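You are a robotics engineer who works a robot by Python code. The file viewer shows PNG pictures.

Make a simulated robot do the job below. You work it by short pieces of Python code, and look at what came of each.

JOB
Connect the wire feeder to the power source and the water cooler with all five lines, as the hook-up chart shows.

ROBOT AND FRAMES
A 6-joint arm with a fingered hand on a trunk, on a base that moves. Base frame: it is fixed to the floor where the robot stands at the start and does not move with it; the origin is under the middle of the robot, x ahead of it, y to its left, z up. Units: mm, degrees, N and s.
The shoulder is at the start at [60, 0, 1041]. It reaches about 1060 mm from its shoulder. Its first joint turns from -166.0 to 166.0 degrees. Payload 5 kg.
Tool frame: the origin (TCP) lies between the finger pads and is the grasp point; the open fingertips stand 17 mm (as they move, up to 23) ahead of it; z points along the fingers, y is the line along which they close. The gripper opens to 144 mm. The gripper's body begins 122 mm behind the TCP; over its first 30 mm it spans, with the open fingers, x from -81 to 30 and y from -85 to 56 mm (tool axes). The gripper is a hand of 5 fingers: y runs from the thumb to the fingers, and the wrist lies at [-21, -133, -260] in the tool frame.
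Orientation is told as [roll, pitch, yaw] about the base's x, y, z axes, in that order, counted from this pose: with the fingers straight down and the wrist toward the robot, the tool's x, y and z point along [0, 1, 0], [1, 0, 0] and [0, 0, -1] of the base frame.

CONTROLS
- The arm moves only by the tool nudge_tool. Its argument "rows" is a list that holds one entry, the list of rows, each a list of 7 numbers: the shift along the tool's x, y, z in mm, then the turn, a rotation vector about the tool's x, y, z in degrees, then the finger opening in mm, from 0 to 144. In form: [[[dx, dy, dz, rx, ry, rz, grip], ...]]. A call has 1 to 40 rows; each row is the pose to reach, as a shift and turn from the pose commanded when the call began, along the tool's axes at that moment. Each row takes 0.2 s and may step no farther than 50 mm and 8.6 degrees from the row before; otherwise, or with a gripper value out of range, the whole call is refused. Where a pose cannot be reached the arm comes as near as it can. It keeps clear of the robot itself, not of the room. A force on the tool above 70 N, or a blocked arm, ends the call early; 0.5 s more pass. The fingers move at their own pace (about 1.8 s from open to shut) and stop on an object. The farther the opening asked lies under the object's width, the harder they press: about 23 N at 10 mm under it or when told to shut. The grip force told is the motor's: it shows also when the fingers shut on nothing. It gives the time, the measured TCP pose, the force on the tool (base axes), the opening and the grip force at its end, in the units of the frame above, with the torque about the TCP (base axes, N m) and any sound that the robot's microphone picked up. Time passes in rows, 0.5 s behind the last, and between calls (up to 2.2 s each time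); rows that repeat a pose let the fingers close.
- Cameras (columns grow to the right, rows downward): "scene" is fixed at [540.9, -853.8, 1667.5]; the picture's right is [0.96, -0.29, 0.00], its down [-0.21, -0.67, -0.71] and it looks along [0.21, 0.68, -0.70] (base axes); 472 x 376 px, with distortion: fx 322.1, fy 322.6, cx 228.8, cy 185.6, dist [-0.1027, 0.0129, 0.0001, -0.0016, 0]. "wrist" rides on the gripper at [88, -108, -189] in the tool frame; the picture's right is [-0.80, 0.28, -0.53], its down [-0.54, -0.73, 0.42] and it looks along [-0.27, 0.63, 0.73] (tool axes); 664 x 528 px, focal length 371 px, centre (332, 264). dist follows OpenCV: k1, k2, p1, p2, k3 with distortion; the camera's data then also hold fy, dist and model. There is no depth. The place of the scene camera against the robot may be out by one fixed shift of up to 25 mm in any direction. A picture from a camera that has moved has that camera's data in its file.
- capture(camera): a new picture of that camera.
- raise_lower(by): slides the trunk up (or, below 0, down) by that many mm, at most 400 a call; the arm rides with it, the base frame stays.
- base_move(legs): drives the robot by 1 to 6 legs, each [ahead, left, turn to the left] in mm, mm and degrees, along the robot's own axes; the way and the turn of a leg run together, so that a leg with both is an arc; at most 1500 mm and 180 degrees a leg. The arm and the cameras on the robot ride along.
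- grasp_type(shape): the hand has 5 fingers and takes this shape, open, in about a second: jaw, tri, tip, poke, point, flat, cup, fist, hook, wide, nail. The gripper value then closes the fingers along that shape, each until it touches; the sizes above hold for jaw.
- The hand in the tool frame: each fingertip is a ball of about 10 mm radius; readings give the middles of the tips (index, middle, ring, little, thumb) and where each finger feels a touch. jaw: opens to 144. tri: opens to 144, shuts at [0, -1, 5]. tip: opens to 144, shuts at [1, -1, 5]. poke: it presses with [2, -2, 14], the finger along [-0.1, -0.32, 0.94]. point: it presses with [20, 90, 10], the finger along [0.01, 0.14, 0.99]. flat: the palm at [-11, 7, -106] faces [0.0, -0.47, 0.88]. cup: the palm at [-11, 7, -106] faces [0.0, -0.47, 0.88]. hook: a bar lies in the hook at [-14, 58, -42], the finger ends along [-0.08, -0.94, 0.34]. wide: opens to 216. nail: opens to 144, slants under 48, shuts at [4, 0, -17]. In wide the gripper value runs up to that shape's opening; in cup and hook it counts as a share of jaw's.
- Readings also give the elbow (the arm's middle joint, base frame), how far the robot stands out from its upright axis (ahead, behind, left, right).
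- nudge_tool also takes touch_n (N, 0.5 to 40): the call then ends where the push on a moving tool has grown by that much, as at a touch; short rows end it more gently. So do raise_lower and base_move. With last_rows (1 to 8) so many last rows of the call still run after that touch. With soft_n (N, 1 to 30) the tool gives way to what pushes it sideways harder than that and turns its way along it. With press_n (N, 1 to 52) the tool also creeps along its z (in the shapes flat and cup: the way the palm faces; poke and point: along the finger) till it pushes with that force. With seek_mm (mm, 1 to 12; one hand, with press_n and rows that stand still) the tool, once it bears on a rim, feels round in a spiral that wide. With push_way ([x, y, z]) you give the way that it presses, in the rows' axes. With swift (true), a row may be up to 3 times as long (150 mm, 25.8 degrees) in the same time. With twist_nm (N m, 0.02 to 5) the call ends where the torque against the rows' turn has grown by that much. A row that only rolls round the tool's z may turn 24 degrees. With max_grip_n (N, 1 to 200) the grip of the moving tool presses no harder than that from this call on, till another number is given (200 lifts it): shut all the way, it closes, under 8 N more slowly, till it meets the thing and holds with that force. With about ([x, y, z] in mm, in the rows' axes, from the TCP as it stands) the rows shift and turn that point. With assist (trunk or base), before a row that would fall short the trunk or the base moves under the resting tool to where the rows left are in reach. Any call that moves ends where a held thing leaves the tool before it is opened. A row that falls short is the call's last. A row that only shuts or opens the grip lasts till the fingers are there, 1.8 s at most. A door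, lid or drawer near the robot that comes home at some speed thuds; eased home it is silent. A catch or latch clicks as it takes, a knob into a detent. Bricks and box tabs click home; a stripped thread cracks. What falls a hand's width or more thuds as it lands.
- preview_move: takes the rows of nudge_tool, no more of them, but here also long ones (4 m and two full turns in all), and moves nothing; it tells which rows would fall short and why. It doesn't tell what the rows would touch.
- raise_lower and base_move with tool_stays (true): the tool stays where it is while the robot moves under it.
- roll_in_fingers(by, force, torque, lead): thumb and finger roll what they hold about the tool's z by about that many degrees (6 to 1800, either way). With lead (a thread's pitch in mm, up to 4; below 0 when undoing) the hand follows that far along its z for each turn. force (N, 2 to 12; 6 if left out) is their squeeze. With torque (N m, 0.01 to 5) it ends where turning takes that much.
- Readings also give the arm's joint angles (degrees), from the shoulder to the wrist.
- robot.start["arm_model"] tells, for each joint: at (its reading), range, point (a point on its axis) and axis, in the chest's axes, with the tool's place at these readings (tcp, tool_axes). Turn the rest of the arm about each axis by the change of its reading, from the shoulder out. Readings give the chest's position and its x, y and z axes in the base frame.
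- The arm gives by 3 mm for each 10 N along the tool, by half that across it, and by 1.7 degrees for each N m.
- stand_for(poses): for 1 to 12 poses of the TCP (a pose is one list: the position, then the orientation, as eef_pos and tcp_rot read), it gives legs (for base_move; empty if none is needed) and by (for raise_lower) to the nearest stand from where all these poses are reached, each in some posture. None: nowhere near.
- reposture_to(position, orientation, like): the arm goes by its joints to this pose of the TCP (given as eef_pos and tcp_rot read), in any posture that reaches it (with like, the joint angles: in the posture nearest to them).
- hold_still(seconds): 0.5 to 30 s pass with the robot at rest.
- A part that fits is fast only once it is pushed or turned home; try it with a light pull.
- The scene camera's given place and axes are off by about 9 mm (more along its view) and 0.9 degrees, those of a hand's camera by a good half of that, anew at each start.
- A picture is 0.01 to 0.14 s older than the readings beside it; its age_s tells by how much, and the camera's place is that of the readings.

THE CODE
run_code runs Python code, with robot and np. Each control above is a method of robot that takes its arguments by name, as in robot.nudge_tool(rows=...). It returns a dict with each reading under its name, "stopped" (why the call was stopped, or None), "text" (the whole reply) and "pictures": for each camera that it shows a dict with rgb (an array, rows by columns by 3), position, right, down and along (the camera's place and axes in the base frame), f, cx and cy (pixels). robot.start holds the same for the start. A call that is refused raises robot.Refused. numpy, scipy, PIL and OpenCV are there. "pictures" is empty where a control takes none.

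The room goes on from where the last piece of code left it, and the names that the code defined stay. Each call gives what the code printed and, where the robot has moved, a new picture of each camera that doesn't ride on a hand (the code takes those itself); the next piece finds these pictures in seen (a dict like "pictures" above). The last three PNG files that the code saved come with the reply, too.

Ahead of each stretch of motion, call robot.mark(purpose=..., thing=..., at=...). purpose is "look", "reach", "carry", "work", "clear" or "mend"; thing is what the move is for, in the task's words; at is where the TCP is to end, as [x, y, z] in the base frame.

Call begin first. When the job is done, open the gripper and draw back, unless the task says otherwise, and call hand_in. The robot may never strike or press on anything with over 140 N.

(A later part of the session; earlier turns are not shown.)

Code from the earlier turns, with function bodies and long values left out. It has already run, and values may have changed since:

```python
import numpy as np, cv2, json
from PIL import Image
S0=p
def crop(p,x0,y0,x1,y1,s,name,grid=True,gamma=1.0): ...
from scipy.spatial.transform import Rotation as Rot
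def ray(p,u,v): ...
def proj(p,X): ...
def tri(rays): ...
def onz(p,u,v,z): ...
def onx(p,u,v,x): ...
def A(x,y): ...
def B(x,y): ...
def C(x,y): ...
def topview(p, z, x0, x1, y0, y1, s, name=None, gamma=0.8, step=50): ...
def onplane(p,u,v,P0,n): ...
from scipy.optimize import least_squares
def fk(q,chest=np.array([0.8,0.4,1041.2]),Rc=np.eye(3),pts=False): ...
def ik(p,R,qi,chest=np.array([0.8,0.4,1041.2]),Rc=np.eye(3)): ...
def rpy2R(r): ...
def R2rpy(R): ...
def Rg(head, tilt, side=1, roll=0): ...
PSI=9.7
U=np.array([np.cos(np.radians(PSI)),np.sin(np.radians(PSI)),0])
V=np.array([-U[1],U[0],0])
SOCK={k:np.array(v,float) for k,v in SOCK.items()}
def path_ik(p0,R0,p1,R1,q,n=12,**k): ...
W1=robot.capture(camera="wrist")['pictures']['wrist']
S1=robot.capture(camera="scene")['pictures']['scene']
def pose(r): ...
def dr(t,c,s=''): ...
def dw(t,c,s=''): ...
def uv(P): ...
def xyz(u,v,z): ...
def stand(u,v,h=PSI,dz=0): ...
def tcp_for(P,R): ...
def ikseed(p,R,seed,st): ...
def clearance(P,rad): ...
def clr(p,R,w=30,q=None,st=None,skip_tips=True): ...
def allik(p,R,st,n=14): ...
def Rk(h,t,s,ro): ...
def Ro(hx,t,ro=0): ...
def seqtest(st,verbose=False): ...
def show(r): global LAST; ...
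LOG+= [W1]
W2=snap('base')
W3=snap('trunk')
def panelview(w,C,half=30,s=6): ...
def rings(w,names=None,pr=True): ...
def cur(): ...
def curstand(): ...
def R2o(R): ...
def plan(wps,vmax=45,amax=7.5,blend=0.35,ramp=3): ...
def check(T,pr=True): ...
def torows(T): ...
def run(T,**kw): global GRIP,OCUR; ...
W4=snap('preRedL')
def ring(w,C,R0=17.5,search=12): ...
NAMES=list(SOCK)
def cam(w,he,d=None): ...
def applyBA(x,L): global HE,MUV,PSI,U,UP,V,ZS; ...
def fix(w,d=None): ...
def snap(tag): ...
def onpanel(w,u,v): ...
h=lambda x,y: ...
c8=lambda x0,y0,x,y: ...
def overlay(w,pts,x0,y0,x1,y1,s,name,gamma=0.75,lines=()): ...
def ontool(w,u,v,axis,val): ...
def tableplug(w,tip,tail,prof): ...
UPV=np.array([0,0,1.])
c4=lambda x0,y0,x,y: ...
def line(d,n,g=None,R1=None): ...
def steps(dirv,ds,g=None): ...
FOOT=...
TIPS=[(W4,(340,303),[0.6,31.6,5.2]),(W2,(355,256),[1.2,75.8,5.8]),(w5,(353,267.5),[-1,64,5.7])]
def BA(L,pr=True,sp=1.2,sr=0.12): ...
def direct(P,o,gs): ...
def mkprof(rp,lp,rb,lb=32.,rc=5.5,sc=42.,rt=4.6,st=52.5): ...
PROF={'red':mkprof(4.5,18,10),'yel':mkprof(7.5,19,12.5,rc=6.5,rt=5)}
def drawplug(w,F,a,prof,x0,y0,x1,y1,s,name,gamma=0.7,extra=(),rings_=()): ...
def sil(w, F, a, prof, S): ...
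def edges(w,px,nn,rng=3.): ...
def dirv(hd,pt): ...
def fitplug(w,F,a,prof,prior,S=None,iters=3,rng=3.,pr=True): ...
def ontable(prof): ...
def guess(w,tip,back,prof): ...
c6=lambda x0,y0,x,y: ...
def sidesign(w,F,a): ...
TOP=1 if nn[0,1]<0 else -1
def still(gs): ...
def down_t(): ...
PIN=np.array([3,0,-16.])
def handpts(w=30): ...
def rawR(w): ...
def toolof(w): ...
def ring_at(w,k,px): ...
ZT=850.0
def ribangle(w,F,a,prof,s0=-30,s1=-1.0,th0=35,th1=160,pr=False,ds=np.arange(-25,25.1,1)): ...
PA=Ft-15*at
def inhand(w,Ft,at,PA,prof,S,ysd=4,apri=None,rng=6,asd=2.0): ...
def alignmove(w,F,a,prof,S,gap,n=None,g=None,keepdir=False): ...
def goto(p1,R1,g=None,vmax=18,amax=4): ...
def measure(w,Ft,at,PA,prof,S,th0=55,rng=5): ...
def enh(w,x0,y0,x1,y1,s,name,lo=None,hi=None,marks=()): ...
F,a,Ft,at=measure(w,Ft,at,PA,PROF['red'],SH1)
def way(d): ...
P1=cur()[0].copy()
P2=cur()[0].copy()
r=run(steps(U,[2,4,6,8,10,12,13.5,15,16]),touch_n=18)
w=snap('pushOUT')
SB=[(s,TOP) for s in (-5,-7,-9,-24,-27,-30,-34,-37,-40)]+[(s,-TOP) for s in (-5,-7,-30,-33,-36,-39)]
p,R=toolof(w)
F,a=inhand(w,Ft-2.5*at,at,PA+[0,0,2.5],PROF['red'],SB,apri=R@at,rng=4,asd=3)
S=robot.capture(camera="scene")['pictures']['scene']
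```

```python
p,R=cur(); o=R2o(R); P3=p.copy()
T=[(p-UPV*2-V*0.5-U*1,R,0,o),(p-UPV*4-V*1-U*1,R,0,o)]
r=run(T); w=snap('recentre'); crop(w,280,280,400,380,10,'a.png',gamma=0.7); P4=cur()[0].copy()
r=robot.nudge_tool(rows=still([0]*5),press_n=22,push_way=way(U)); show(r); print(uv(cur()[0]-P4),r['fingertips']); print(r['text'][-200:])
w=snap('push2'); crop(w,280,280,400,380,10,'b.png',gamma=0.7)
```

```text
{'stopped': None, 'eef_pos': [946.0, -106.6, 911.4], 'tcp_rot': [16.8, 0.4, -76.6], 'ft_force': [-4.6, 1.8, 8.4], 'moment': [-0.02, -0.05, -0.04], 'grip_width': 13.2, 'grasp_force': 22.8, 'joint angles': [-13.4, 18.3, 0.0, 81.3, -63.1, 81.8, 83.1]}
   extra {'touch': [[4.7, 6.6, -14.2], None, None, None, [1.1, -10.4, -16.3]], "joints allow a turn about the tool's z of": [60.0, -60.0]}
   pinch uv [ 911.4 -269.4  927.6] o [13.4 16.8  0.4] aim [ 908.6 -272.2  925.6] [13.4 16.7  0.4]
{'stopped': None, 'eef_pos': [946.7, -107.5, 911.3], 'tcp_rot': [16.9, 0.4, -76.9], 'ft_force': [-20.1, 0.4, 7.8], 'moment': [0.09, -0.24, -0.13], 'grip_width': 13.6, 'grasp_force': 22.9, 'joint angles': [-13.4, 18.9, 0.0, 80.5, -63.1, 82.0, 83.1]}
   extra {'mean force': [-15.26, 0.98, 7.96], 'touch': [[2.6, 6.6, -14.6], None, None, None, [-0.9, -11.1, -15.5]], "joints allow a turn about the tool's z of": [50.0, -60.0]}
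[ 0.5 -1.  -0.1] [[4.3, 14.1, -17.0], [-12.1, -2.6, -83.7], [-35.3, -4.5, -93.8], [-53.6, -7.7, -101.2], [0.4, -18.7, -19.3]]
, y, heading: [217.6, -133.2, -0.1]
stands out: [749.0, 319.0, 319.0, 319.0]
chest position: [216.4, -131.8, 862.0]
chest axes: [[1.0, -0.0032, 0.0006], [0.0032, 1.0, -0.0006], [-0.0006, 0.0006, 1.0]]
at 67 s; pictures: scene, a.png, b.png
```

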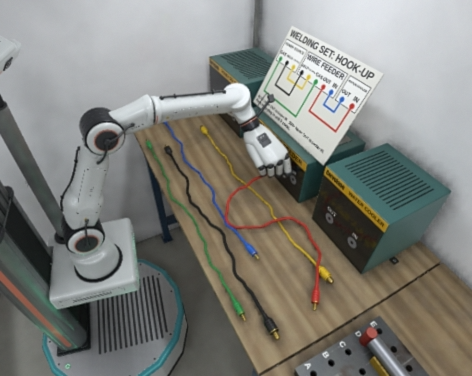

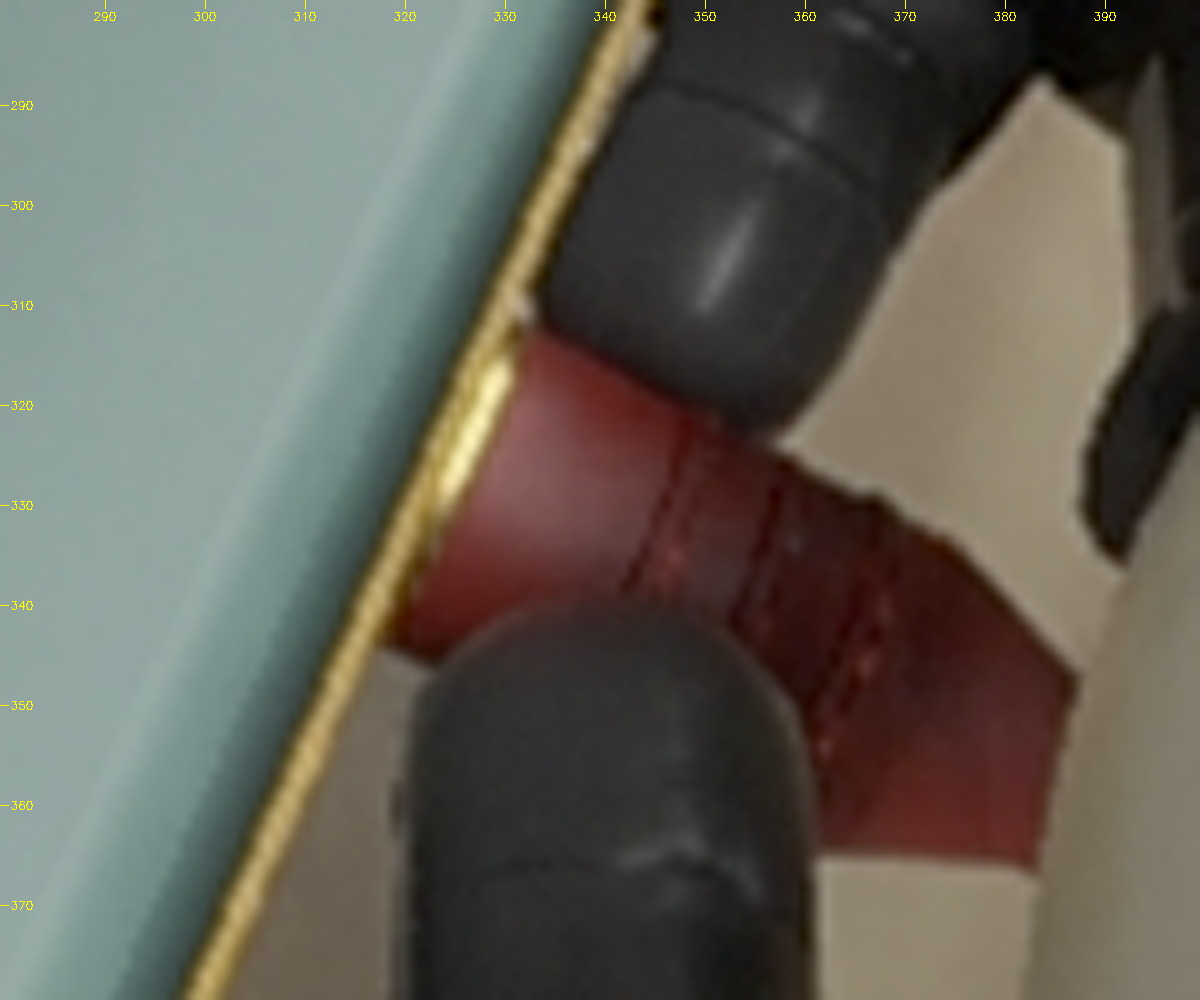

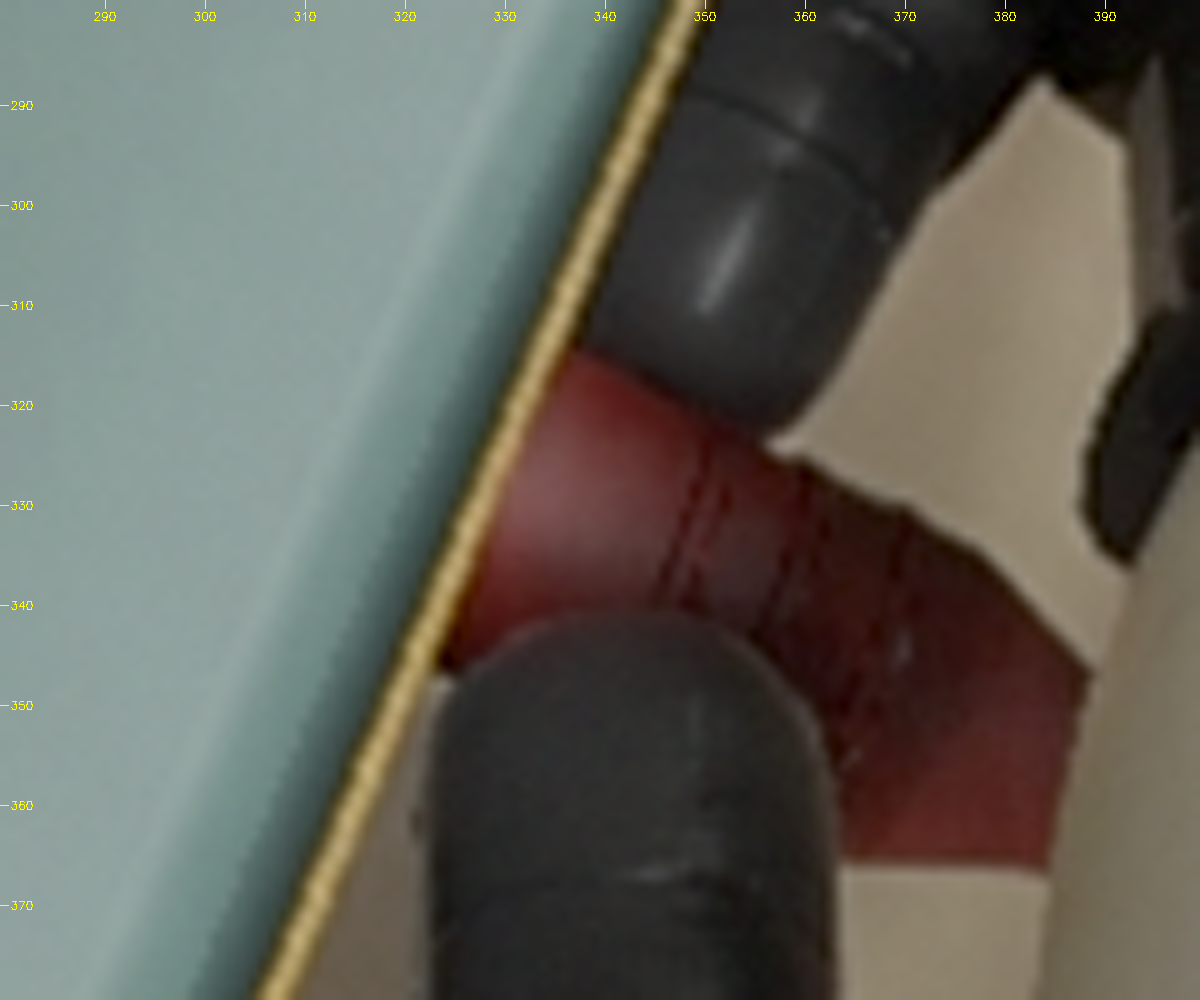

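```python
p,R=cur(); o=R2o(R)
T=[(p+UPV*2.5+V*0.4-U*3,R,0,o)]+[(p+UPV*5+V*0.8-U*4.5,R,0,o)]*3
r=run(T); w=snap('relieve'); crop(w,280,280,400,380,10,'a.png',gamma=0.7)
```

```text
{'stopped': None, 'eef_pos': [947.7, -107.8, 911.6], 'tcp_rot': [16.7, 0.4, -76.8], 'ft_force': [-8.7, -0.6, 0.5], 'moment': [0.01, -0.12, -0.1], 'grip_width': 13.0, 'grasp_force': 22.8, 'joint angles': [-13.4, 18.6, 0.0, 80.6, -63.1, 82.3, 82.6]}
   extra {'mean force': [-8.5, -0.71, 0.69], 'touch': [[2.9, 7.7, -12.7], None, None, None, [-1.0, -11.0, -15.9]], "joints allow a turn about the tool's z of": [60.0, -60.0]}
   pinch uv [ 912.9 -270.9  927.8] o [13.2 16.7  0.4] aim [ 907.4 -269.6  932.5] [13.1 16.9  0.4]
at 68 s; pictures: scene, a.png
```

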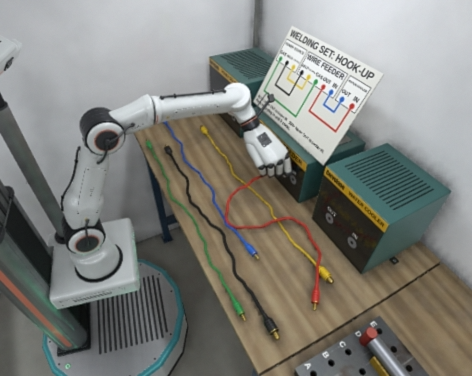

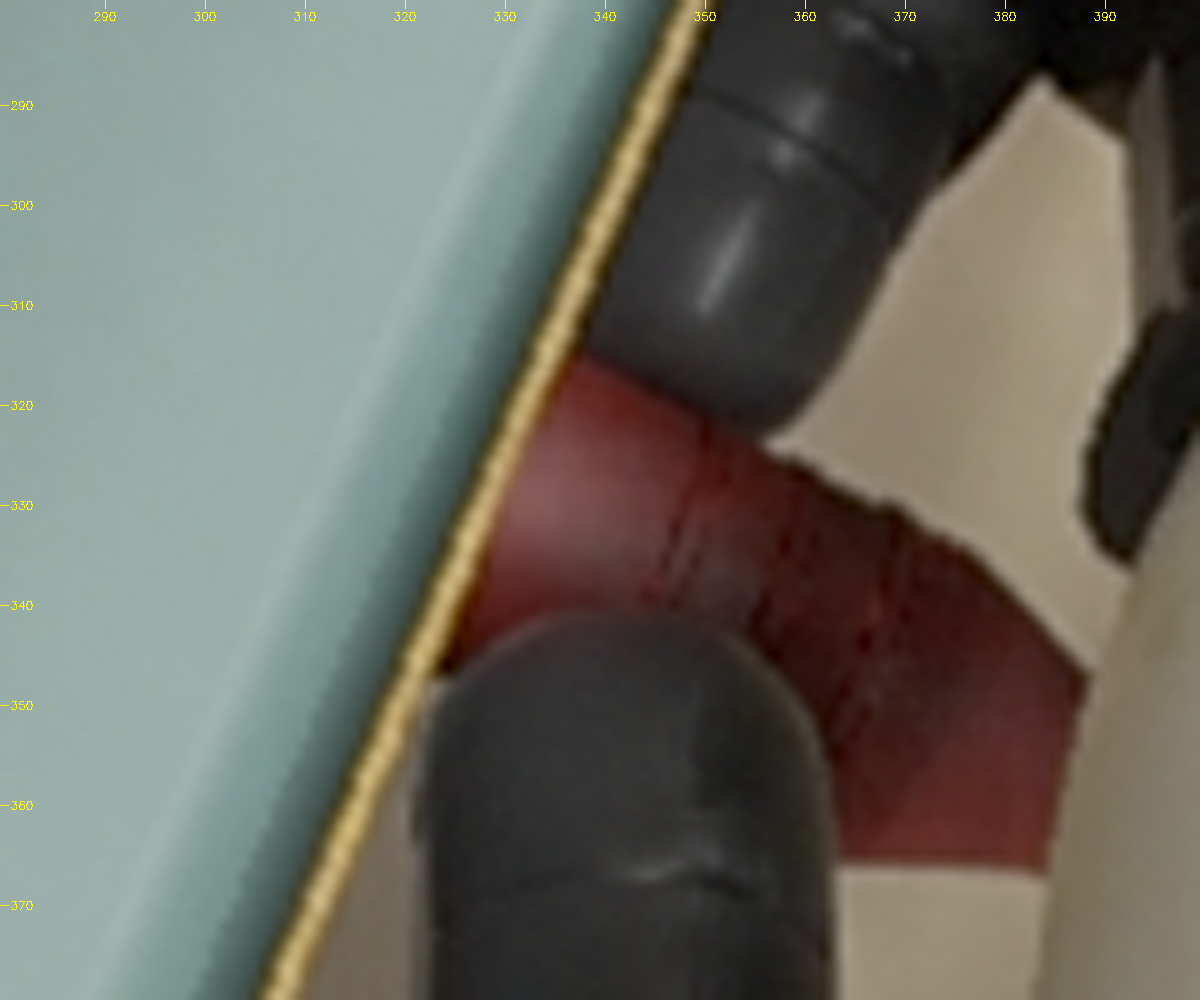

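```python
P5=cur()[0].copy()
r=robot.nudge_tool(rows=[torows(steps(UPV,[0.5,1.2,2,2.8,3.5,3.5,3.5]))],press_n=18,push_way=way(U)); show(r); print(uv(cur()[0]-P5),r['fingertips']); print(r['text'][-200:])
w=snap('push3'); crop(w,280,280,400,380,10,'b.png',gamma=0.7)
```

```text
{'stopped': None, 'eef_pos': [950.4, -108.1, 913.9], 'tcp_rot': [16.6, 0.5, -76.8], 'ft_force': [-12.8, -1.4, -1.0], 'moment': [0.04, -0.14, -0.08], 'grip_width': 12.0, 'grasp_force': 22.9, 'joint angles': [-13.4, 19.4, 0.0, 79.4, -63.1, 83.0, 81.9]}
   extra {'mean force': [-13.15, -0.71, -1.42], 'touch': [[2.1, 6.1, -12.4], None, None, None, [-2.3, -10.8, -15.0]], "joints allow a turn about the tool's z of": [50.0, -60.0], 'heard': 'snap'}
[ 2.6 -0.8  2.3] [[4.6, 14.3, -15.3], [-12.1, -2.6, -83.7], [-35.3, -4.5, -93.8], [-53.6, -7.7, -101.2], [0.4, -18.7, -19.3]]
: [217.7, -133.1, -0.1]
stands out: [751.0, 319.0, 319.0, 319.0]
chest position: [217.2, -130.0, 862.0]
chest axes: [[1.0, -0.0031, -0.0004], [0.0031, 1.0, -0.0006], [0.0004, 0.0006, 1.0]]
heard: snap
at 70 s; pictures: scene, b.png
```

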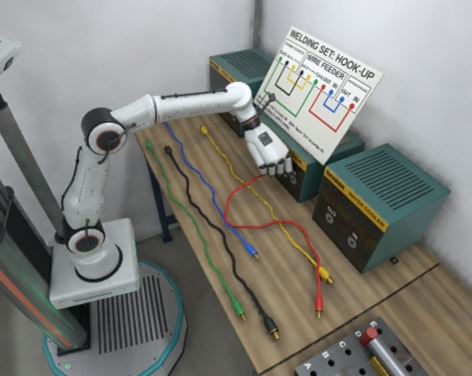

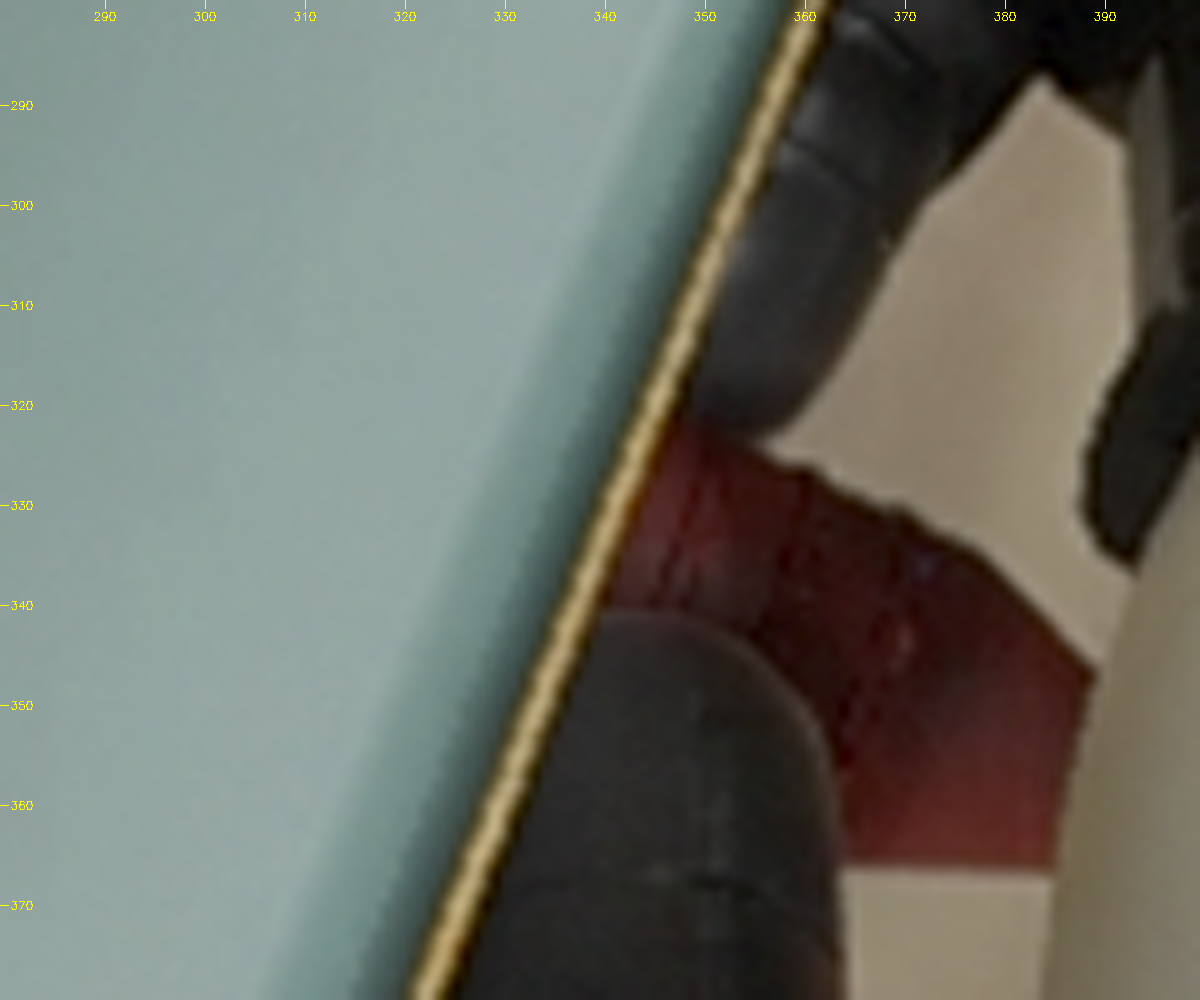

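```python
P6=cur()[0].copy()
r=run(steps(-U,[3,6,8,8,8])); print(uv(cur()[0]-P6)); w=snap('pull'); crop(w,280,280,400,380,10,'b.png',gamma=0.7)
```

```text
{'stopped': None, 'eef_pos': [948.7, -108.7, 913.3], 'tcp_rot': [16.4, 0.3, -76.5], 'ft_force': [3.3, 3.1, -2.0], 'moment': [-0.03, 0.06, -0.02], 'grip_width': 11.5, 'grasp_force': 22.9, 'joint angles': [-13.4, 18.7, 0.0, 80.2, -63.2, 82.7, 81.9]}
   extra {'mean force': [4.0, 2.16, -2.19], 'touch': [[1.9, 6.8, -12.1], None, None, None, [-0.7, -11.5, -14.2]], "joints allow a turn about the tool's z of": [60.0, -60.0]}
   pinch uv [ 913.8 -271.9  929.5] o [13.5 16.4  0.3] aim [ 907.5 -271.7  930.1] [13.2 16.6  0.5]
[-1.8 -0.3 -0.6]
at 71 s; pictures: scene, b.png
```

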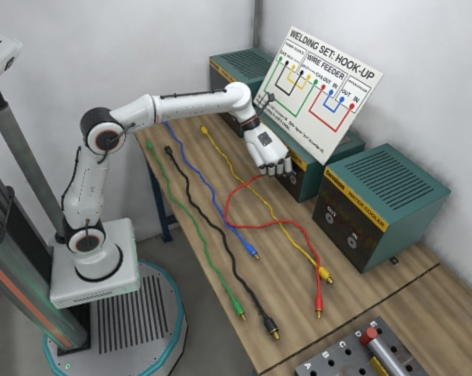

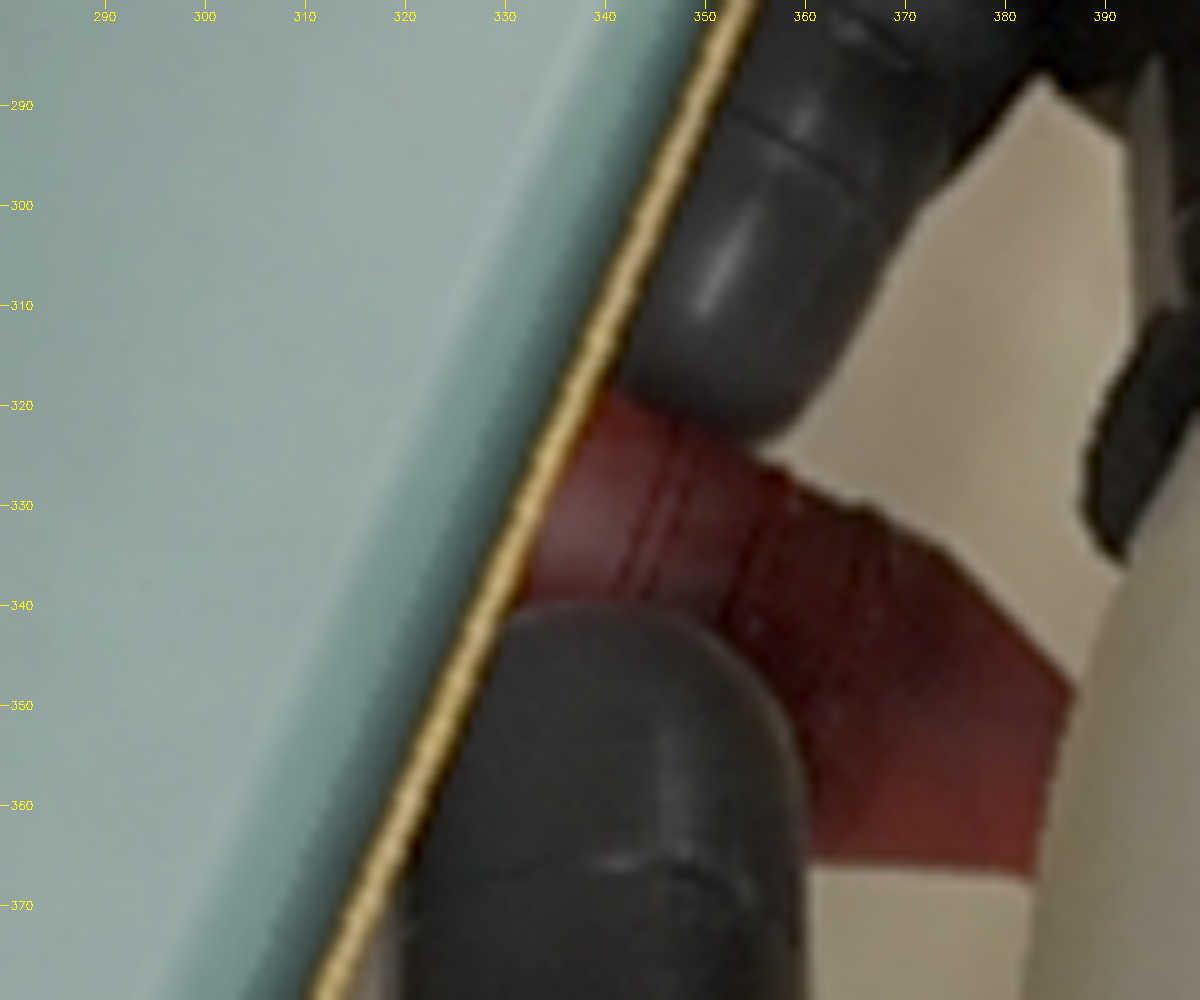

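```python
p,R=cur(); P=p+R@PIN; o=R2o(R); AX_OUT=p+R@np.array([-0.5,-2,-9.4]); print(uv(AX_OUT))
robot.mark(purpose="clear",thing="red line, left plug",at=xyz(850,-230,990).tolist())
T=[(p,R,44,o)]; r=run(T)
T=plan([(P+UPV*35-U*8,o,44),(xyz(845,-225,990),(25,22,0),44)],vmax=35); check(T); r=run(T)
w=snap('seatedOUT'); w['rings']={}
for k in ('fOUT','fGAS','fIN','fCTRL'): ring_at(w,k,proj(w,SOCK[k]))
crop(w,0,0,664,528,2,'a.png',gamma=0.7)
```

```text
[ 912.2 -270.   922.2]
{'stopped': None, 'eef_pos': [948.7, -108.4, 913.0], 'tcp_rot': [16.6, 0.4, -76.7], 'ft_force': [0.1, 0.5, 0.1], 'moment': [0.0, 0.0, 0.03], 'grip_width': 41.6, 'grasp_force': 0.2, 'joint angles': [-13.4, 18.8, 0.0, 80.1, -63.1, 82.7, 82.0]}
   extra {'mean force': [0.56, 0.01, 0.0], "joints allow a turn about the tool's z of": [50.0, -60.0]}
   pinch uv [ 913.8 -271.6  929.2] o [13.3 16.6  0.4] aim [ 913.8 -271.9  929.5] [13.5 16.4  0.3]
rows 6 maxstep 7 err 0.0 q5min 73 clear (7.0, 'feeder', 5) qend [-17.   0.  96. -59.  73.  80.]
{'stopped': None, 'eef_pos': [869.2, -71.9, 976.7], 'tcp_rot': [22.1, -0.4, -64.9], 'ft_force': [0.2, 0.0, -0.3], 'moment': [-0.01, -0.01, -0.05], 'grip_width': 41.6, 'grasp_force': 0.1, 'joint angles': [-17.1, -0.4, 0.0, 96.7, -59.5, 73.6, 80.6]}
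   extra {"joints allow a turn about the tool's z of": [90.0, -50.0]}
   pinch uv [ 840.4 -222.4  992.7] o [25.1 22.1 -0.4] aim [ 845. -225.  990.] [25. 22.  0.]
  fOUT [263.1 270.6] [ 931.5 -273.5  916.3] R 17.56 rms 0.08 n 51
  fGAS [206.5 326.7] [ 931.5 -207.3  916.1] R 17.61 rms 0.09 n 71
  fIN [306.9 227.3] [ 931.5 -339.9  916.3] R 17.46 rms 0.15 n 71
  fCTRL [130.4 402. ] [ 931.5 -140.9  916. ] R 17.54 rms 0.11 n 72
at 75 s; pictures: scene, a.png
```

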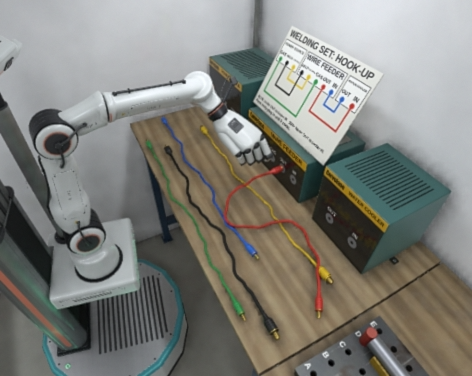

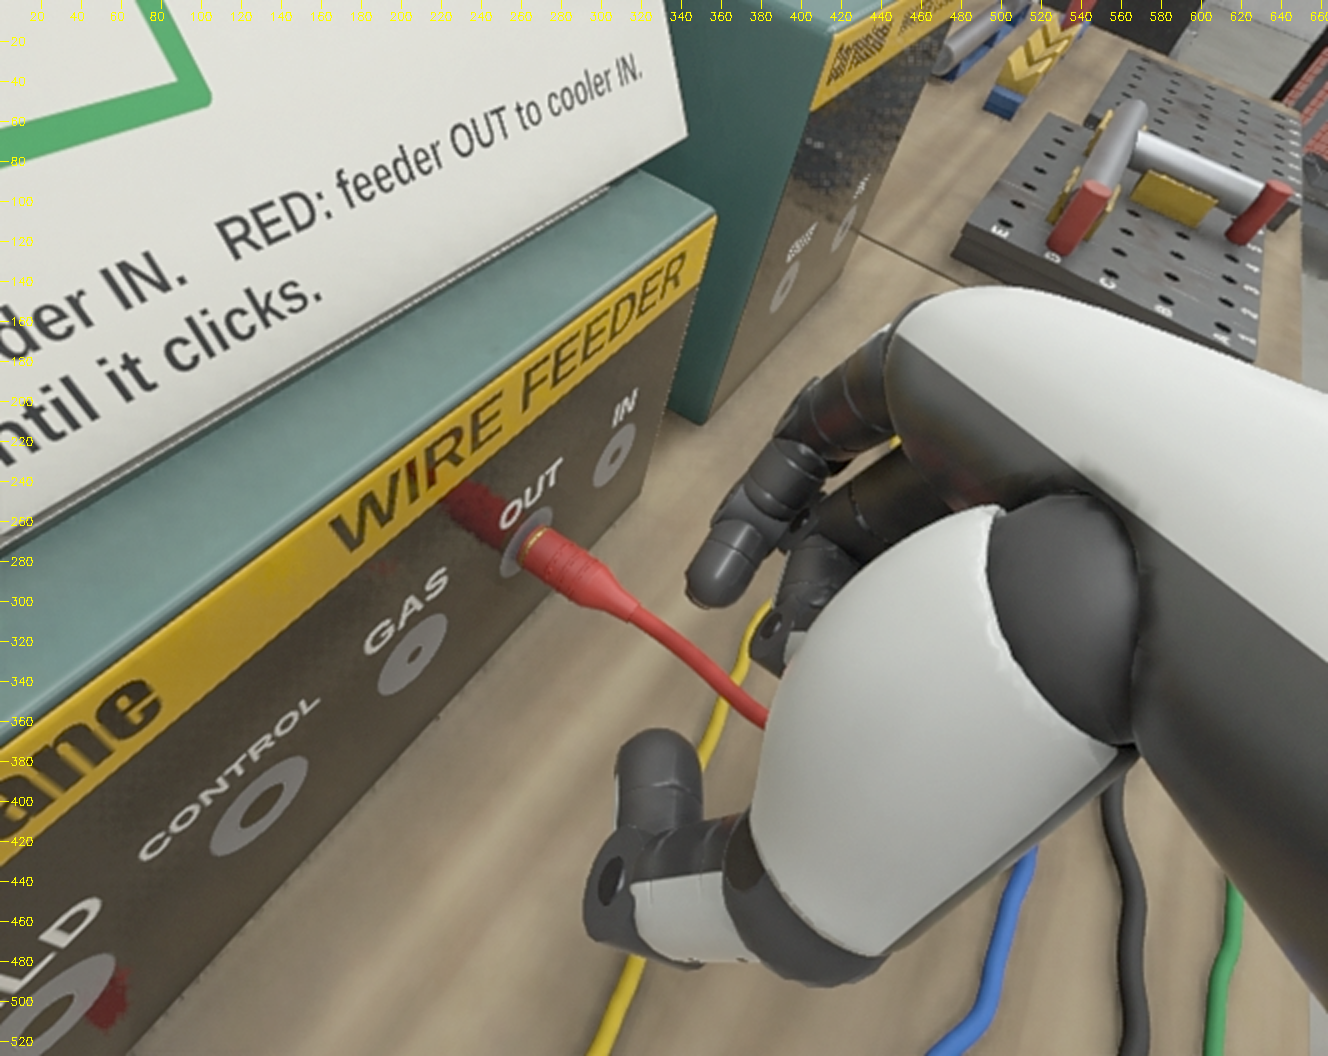

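```python
def BA(L,pr=True,sp=1.2,sr=0.15):
    L=[w for w in L if w.get('rings') or any(w is f[0] for f in FOOT)]; n=len(L)
    x0=np.r_[np.zeros(6),UP,PSI,ZS,17.3,[SOCK[k]@V for k in NAMES],np.zeros(6*n),0.7]
    def f(x):
        he=x[:6];u0,psi,zs,R=x[6:10];vs=x[10:20];res=[he[:3]/[3.,3,7],he[3:]/0.35,(vs-x0[10:20])/30,[(x[-1]-0.7)/1.5,(zs-922.2)/0.7]]
        Uu=np.array([np.cos(np.radians(psi)),np.sin(np.radians(psi)),0]);Vv=np.array([-Uu[1],Uu[0],0])
        for k,P,su in SEAT: res.append([(P@Vv-vs[NAMES.index(k)])/1.2,(su@Uu-u0)/1.5])
        for i,w in enumerate(L):
            d=x[20+6*i:26+6*i]; res+= [d[:3]/sp,d[3:]/sr]; pos,Rn=cam(w,he,d)
            def hit(e):
                D=np.c_[(e[:,0]-331.5)/w['f'],(e[:,1]-263.5)/w['f'],np.ones(len(e))]@Rn.T
                t=(u0-pos@Uu)/(D@Uu); return pos+D*t[:,None],t
            for k,g in w.get('rings',{}).items():
                P,t=hit(g['edge'][::3]); res.append((np.hypot(P@Vv-vs[NAMES.index(k)],P[:,2]-zs)-R)/(0.35*t/w['f']*1.5))
            for ww,px in FOOT:
                if ww is w: P,t=hit(np.array([px])); res.append((P[:,2]-ZT-x[-1])/(t/w['f']*1.2))
        for w,px,t in TIPS:
            pos,Rn=cam(w,he); p,R_=pose(w['r']); c=Rn.T@(p+R_@np.array(t)-pos); res.append((c[:2]/c[2]*w['f']+[331.5,263.5]-px)/3.)
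        return np.concatenate(res)
    s=least_squares(f,x0,loss='soft_l1',f_scale=2); x=s.x
    sd=np.sqrt(np.diag(np.linalg.inv(s.jac.T@s.jac)))
    if pr:
        print('he',np.round(x[:6],2).tolist(),'sd',np.round(sd[:6],2).tolist()); print('u,psi,z,R',np.round(x[6:10],2).tolist(),np.round(sd[6:10],2).tolist(),'foot',round(x[-1],1)); print('v',x[10:20],'cost',round(s.cost),len(s.fun),'tips',s.fun[-2*len(TIPS):]*3)
        for i in range(max(0,n-4),n): print('  ',L[i]['tag'],np.round(x[20+6*i:26+6*i],2).tolist())
    return x,L
byt={x['tag']:x for x in LOG}; byt['atOUT']['rings']={}
SEAT=[('fOUT',AX_OUT,xyz(894.8+17.5+18,-271,922))]
x,L=BA(LOG); applyBA(x,L)
p1,R1=pose(W1['r']); X,e=tri([ray(S1,135.5,114.8),ray(W1,381,314)]); print('middle DIP',R1.T@(X-p1),e)
S=robot.capture(camera="scene")['pictures']['scene']
def tabview(p,z,u0,u1,v0,v1,s,name,gamma=0.8):
    us=np.arange(u1,u0,-1/s); vs=np.arange(v1,v0,-1/s); VV,UU=np.meshgrid(vs,us)
    P=np.outer(UU.ravel(),U)+np.outer(VV.ravel(),V)+[0,0,z]; m=proj(p,P).reshape(UU.shape+(2,)).astype(np.float32); m[(((P-p['position'])@p['along'])<10).reshape(UU.shape)]=-10
    im=((cv2.remap(p['rgb'],m[...,0],m[...,1],cv2.INTER_CUBIC)/255.)**gamma*255).astype(np.uint8).copy()
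    for u in np.arange(np.ceil(u0/50)*50,u1,50):
        Y=int((u1-u)*s); cv2.putText(im,str(int(u)),(2,Y+4),cv2.FONT_HERSHEY_SIMPLEX,0.4,(255,255,0),1)
        for v in np.arange(np.ceil(v0/50)*50,v1,50): cv2.drawMarker(im,(int((v1-v)*s),Y),(0,255,255),cv2.MARKER_CROSS,5,1)
    for v in np.arange(np.ceil(v0/50)*50,v1,50): cv2.putText(im,str(int(v)),(int((v1-v)*s)-14,12),cv2.FONT_HERSHEY_SIMPLEX,0.4,(255,255,0),1)
    Image.fromarray(im).save(name)
# calibrate the scene camera on the sockets and box feet
SOBS=[(SOCK['psGAS'],A(477,441)),(SOCK['psWELD'],A(521,487)),(SOCK['psCTRL'],A(567,536)),(SOCK['fWELD'],A(670,641)),(SOCK['fCTRL'],A(713,687)),(SOCK['fGAS'],A(761,736)),(SOCK['fOUT'],A(811,790)),(SOCK['fIN'],A(864,847)),(SOCK['cOUT'],B(837,289)),(SOCK['cIN'],B(971,434)),
 (onz(W3,*c4(0,0,1256,1400),860) if False else tri([ray(W2,*h(509,758)),ray(W3,*h(627,699))])[0],B(479,449)),(onz(W3,*h(653,816),860),B(403,539))]
SR={k:np.array(S0[k],float) for k in ('position','right','down','along')}
def sfix(s,d):
    s=dict(s); Rr=Rot.from_rotvec(np.radians(d[3:])).as_matrix(); s['position']=SR['position']+d[:3]
    for k in ('right','down','along'): s[k]=Rr@SR[k]
    return s
so=least_squares(lambda d:np.r_[np.concatenate([(proj(sfix(S0,d),P)-px)/0.5 for P,px in SOBS]),d[:3]/12,d[3:]/0.8],np.zeros(6),loss='soft_l1'); SD=so.x; print(SD,np.round(so.fun[:-6]*0.5,1))
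def scene(): return sfix(robot.capture(camera="scene")['pictures']['scene'],SD)
S=scene(); tabview(S,857,500,980,-800,400,1.25,'a.png')
```

```text
he [-1.98, 3.05, 8.57, 0.05, 0.08, 0.14] sd [0.9, 0.95, 1.73, 0.11, 0.11, 0.12]
u,psi,z,R [930.34, 10.04, 922.3, 17.19] [1.02, 0.13, 0.64, 0.06] foot 3.0
v [ 276.7  184.2   94.2  -75.4 -140.5 -205.5 -270.6 -335.7 -525.6 -625.6] cost 40 680 tips [ 2.  -2.   1.8 -2.9  2.7 -0.7]
   preRedL [-0.31, -0.05, -0.64, -0.02, 0.04, 0.01]
   aboveRedL [0.42, 0.07, 0.34, -0.0, -0.05, 0.01]
   preOUT [0.72, 0.24, -0.4, 0.15, -0.08, 0.0]
   seatedOUT [0.6, 0.1, -0.14, 0.06, -0.11, -0.02]
middle DIP [ -9.7   7.  -28.5] [5.186458691082222, 5.186458691082128]
[12.1  0.1 -4.2  0.1  0.8  0.1] [-0.3 -0.2 -0.1 -0.1  0.2 -0.  -0.1  0.2  0.1  0.2 -0.1  0.2  0.   0.1  0.2  0.1 -0.   0.1  0.1  0.1 -0.9 -1.7  0.4 -0.1]
at 75 s; pictures: a.png
```

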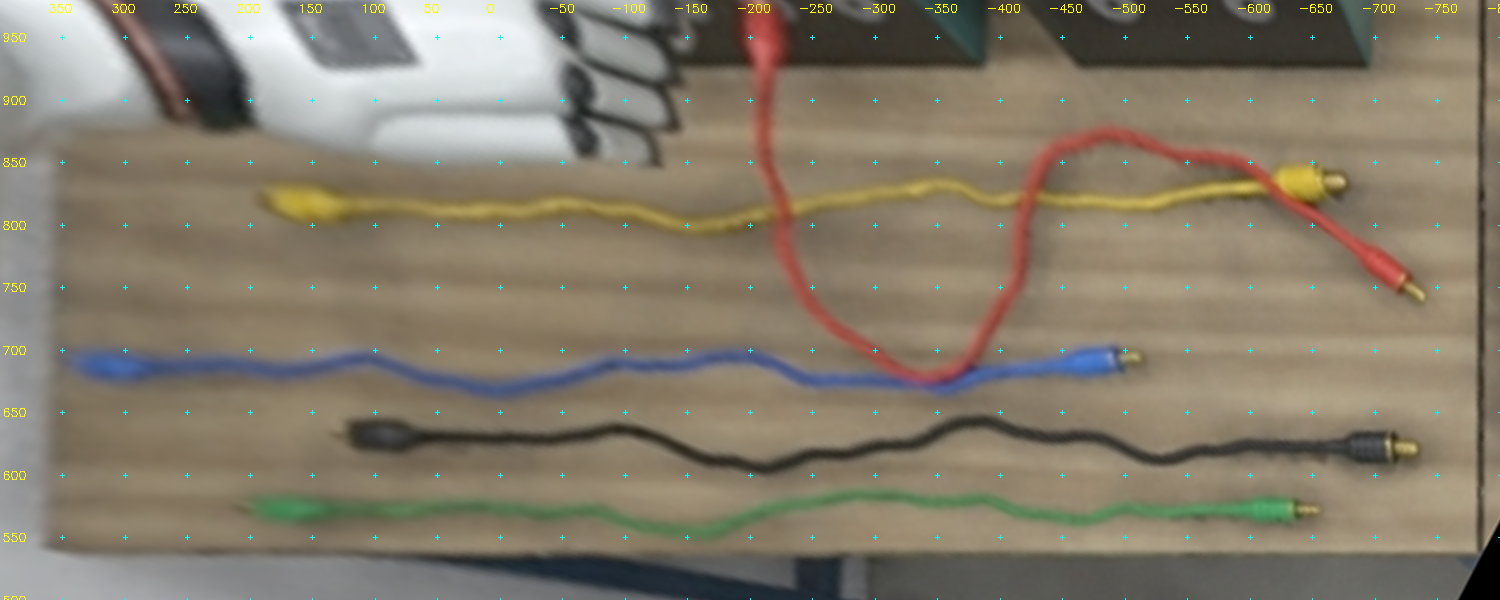

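```python
BOX={'table':([538,-1600,800],[1180,364,ZT]),'feeder':([UP,-385,850],[1185,-28,1027]),'PS':([UP,34,850],[1185,333,1098]),'cooler':([UP,-692,850],[1185,-459,1077]),'wall':([-1000,364,0],[1300,500,2500]),'fixture':([600,-1300,850],[900,-800,970])}
PROF['yel']=mkprof(7.5,19,12.5,rc=6.5,rt=5)
F,a=guess(W4,c8(380,440,78,240),c8(380,440,878,552),PROF['yel']); F,a=fitplug(W4,F,a,PROF['yel'],ontable(PROF['yel']),S=[(0,0)]*4+[(s,g) for s in (3,5,7,9,11) for g in(1,-1)]+[(s,g) for s in (-6,-9,-12,-18,-24,-29,-36,-38,-46,-50) for g in(1,-1)])
drawplug(W4,F,a,PROF['yel'],380,440,510,528,10,'b.png')
HD=np.degrees(np.arctan2(a[1],a[0])); P=F-18*a
T=plan([(xyz(815,60,965),(80,24,0),40),(P+UPV*42,(HD,25,0),40)],vmax=42); check(T)
robot.mark(purpose="reach",thing="yellow line, left plug",at=(P-Ro(HD,25,0)@PIN).tolist())
r=run(T); w=snap('aboveYelL'); rings(w); drawplug(w,F,a,PROF['yel'],250,290,410,420,8,'a.png')
```

```text
fit front [813.  166.6 862.5] head 96.0 pitch 0.0 n 34 med res px 0.49
rows 12 maxstep 7 err 0.0 q5min 32 clear (49.0, 'PS', 6) qend [-37.   5. 104. -10.  32.  32.]
{'stopped': None, 'eef_pos': [774.2, 290.7, 889.0], 'tcp_rot': [24.9, 0.4, 6.1], 'ft_force': [0.8, 0.7, 0.2], 'moment': [-0.01, -0.03, 0.0], 'grip_width': 40.8, 'grasp_force': 0.0, 'joint angles': [-36.5, 4.9, 0.0, 103.6, -9.5, 32.5, 31.3]}
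   extra {"joints allow a turn about the tool's z of": [110.0, 0.0]}
   pinch uv [812.9 147.3 904.8] o [96.1 24.9  0.4] aim [811.8 148.7 904.5] [96. 25.  0.]
  aboveYelL psGAS [208.9 132.5] [930.3 276.  923.9] R 17.18 rms 0.05 n 72
  aboveYelL psWELD [329.  164.3] [930.3 186.  923.7] R 17.15 rms 0.03 n 72
at 78 s; pictures: scene, b.png, a.png
```

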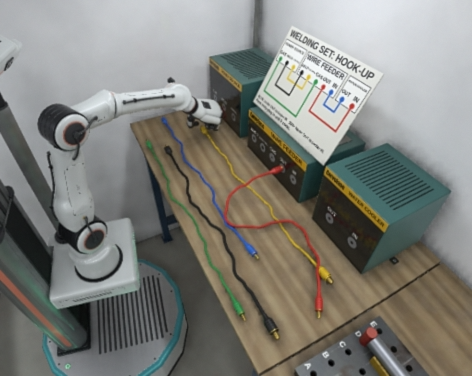

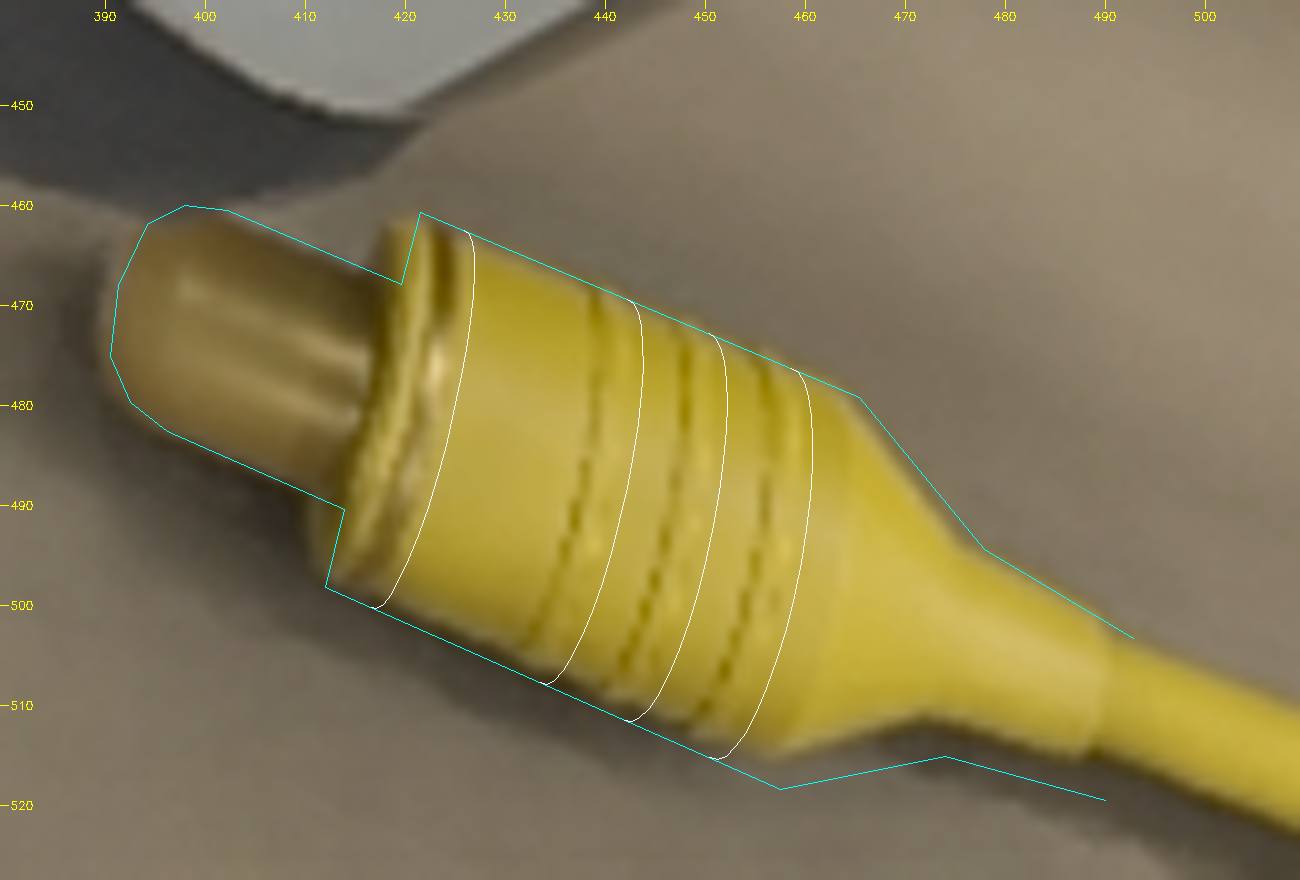

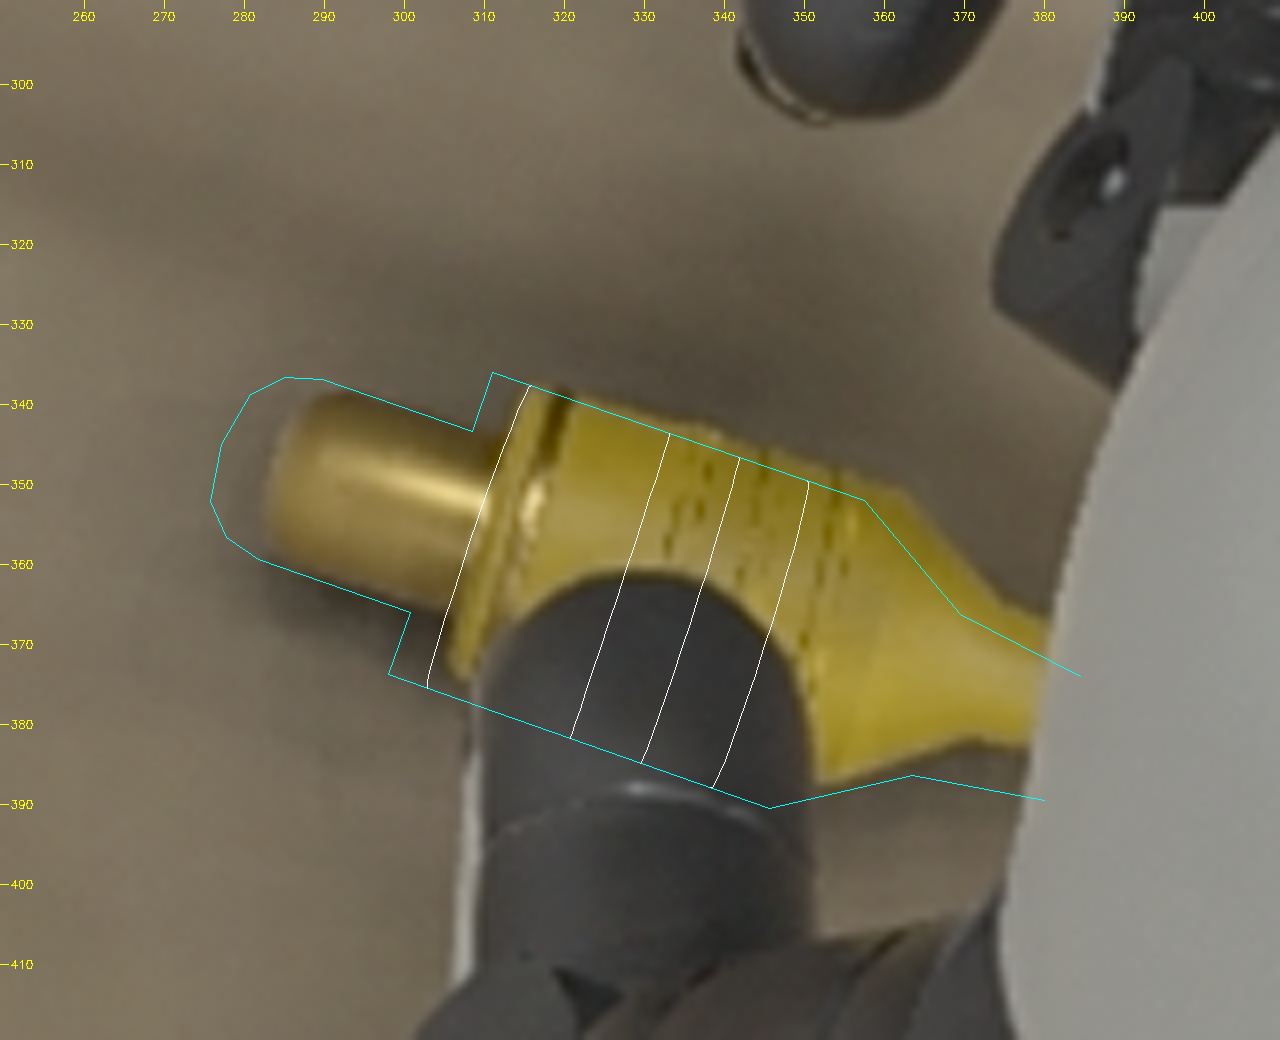

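```python
def mkprof(rp,lp,rb,lb=30.5,rc=5.4,sc=40.5,rt=4.6,st=50.5):
    k=min(rp,4.2); th=np.radians([0,30,60,90])
    P=[[lp,0]]+[[lp-k+k*np.cos(t),rp-k+k*np.sin(t)] for t in th[1:]]+[[0,rp],[0,rb],[-lb,rb],[-sc,rc],[-st,rt]]
    return np.array(P,float)
def sil(w,F,a,prof,S):
    out=[];nr=[]
    for s,sg in S:
        if sg==0:
            k=prof[0,0]-prof[3,0]; c=F+a*(prof[0,0]-k); d=c-w['position']; d/=np.linalg.norm(d); t=a-(a@d)*d; t/=np.linalg.norm(t); m=t-(t@a)*a; m/=np.linalg.norm(m)+1e-9
            P=c+(prof[4,1]-k)*m+k*t; Nn=t
        else:
            r=np.interp(-s,-prof[:,0]+np.arange(len(prof))*1e-6,prof[:,1]); c=F+a*s; d=c-w['position']; n=np.cross(a,d); n/=np.linalg.norm(n); P=c+sg*r*n; Nn=sg*n
        out.append(P); nr.append(P+Nn)
    px=proj(w,np.array(out)); nn=proj(w,np.array(nr))-px; return px,nn/np.linalg.norm(nn,axis=1)[:,None]
GRO=(-2.8,-14.4,-20,-25.7)
PROF={'red':mkprof(4.5,18,10),'yel':mkprof(7.5,18,12.5)}
SPIN=[(0,0)]*4+[(s,g) for s in (3,5,7,9,11,13) for g in(1,-1)]
SUP=SPIN+[(s,TOP) for s in (-5,-7,-9,-11,-17,-23,-28,-34,-37)]+[(s,-TOP) for s in (-34,-37)]
F,a=guess(w,c8(250,290,270,475),c8(250,290,1000,680),PROF['yel']); F,a=fitplug(w,F,a,PROF['yel'],ontable(PROF['yel']),S=SUP)
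drawplug(w,F,a,PROF['yel'],265,320,395,400,10,'a.png')
```

```text
fit front [813.3 162.4 862.5] head 99.4 pitch 0.0 n 27 med res px 0.43
at 78 s; pictures: a.png
```

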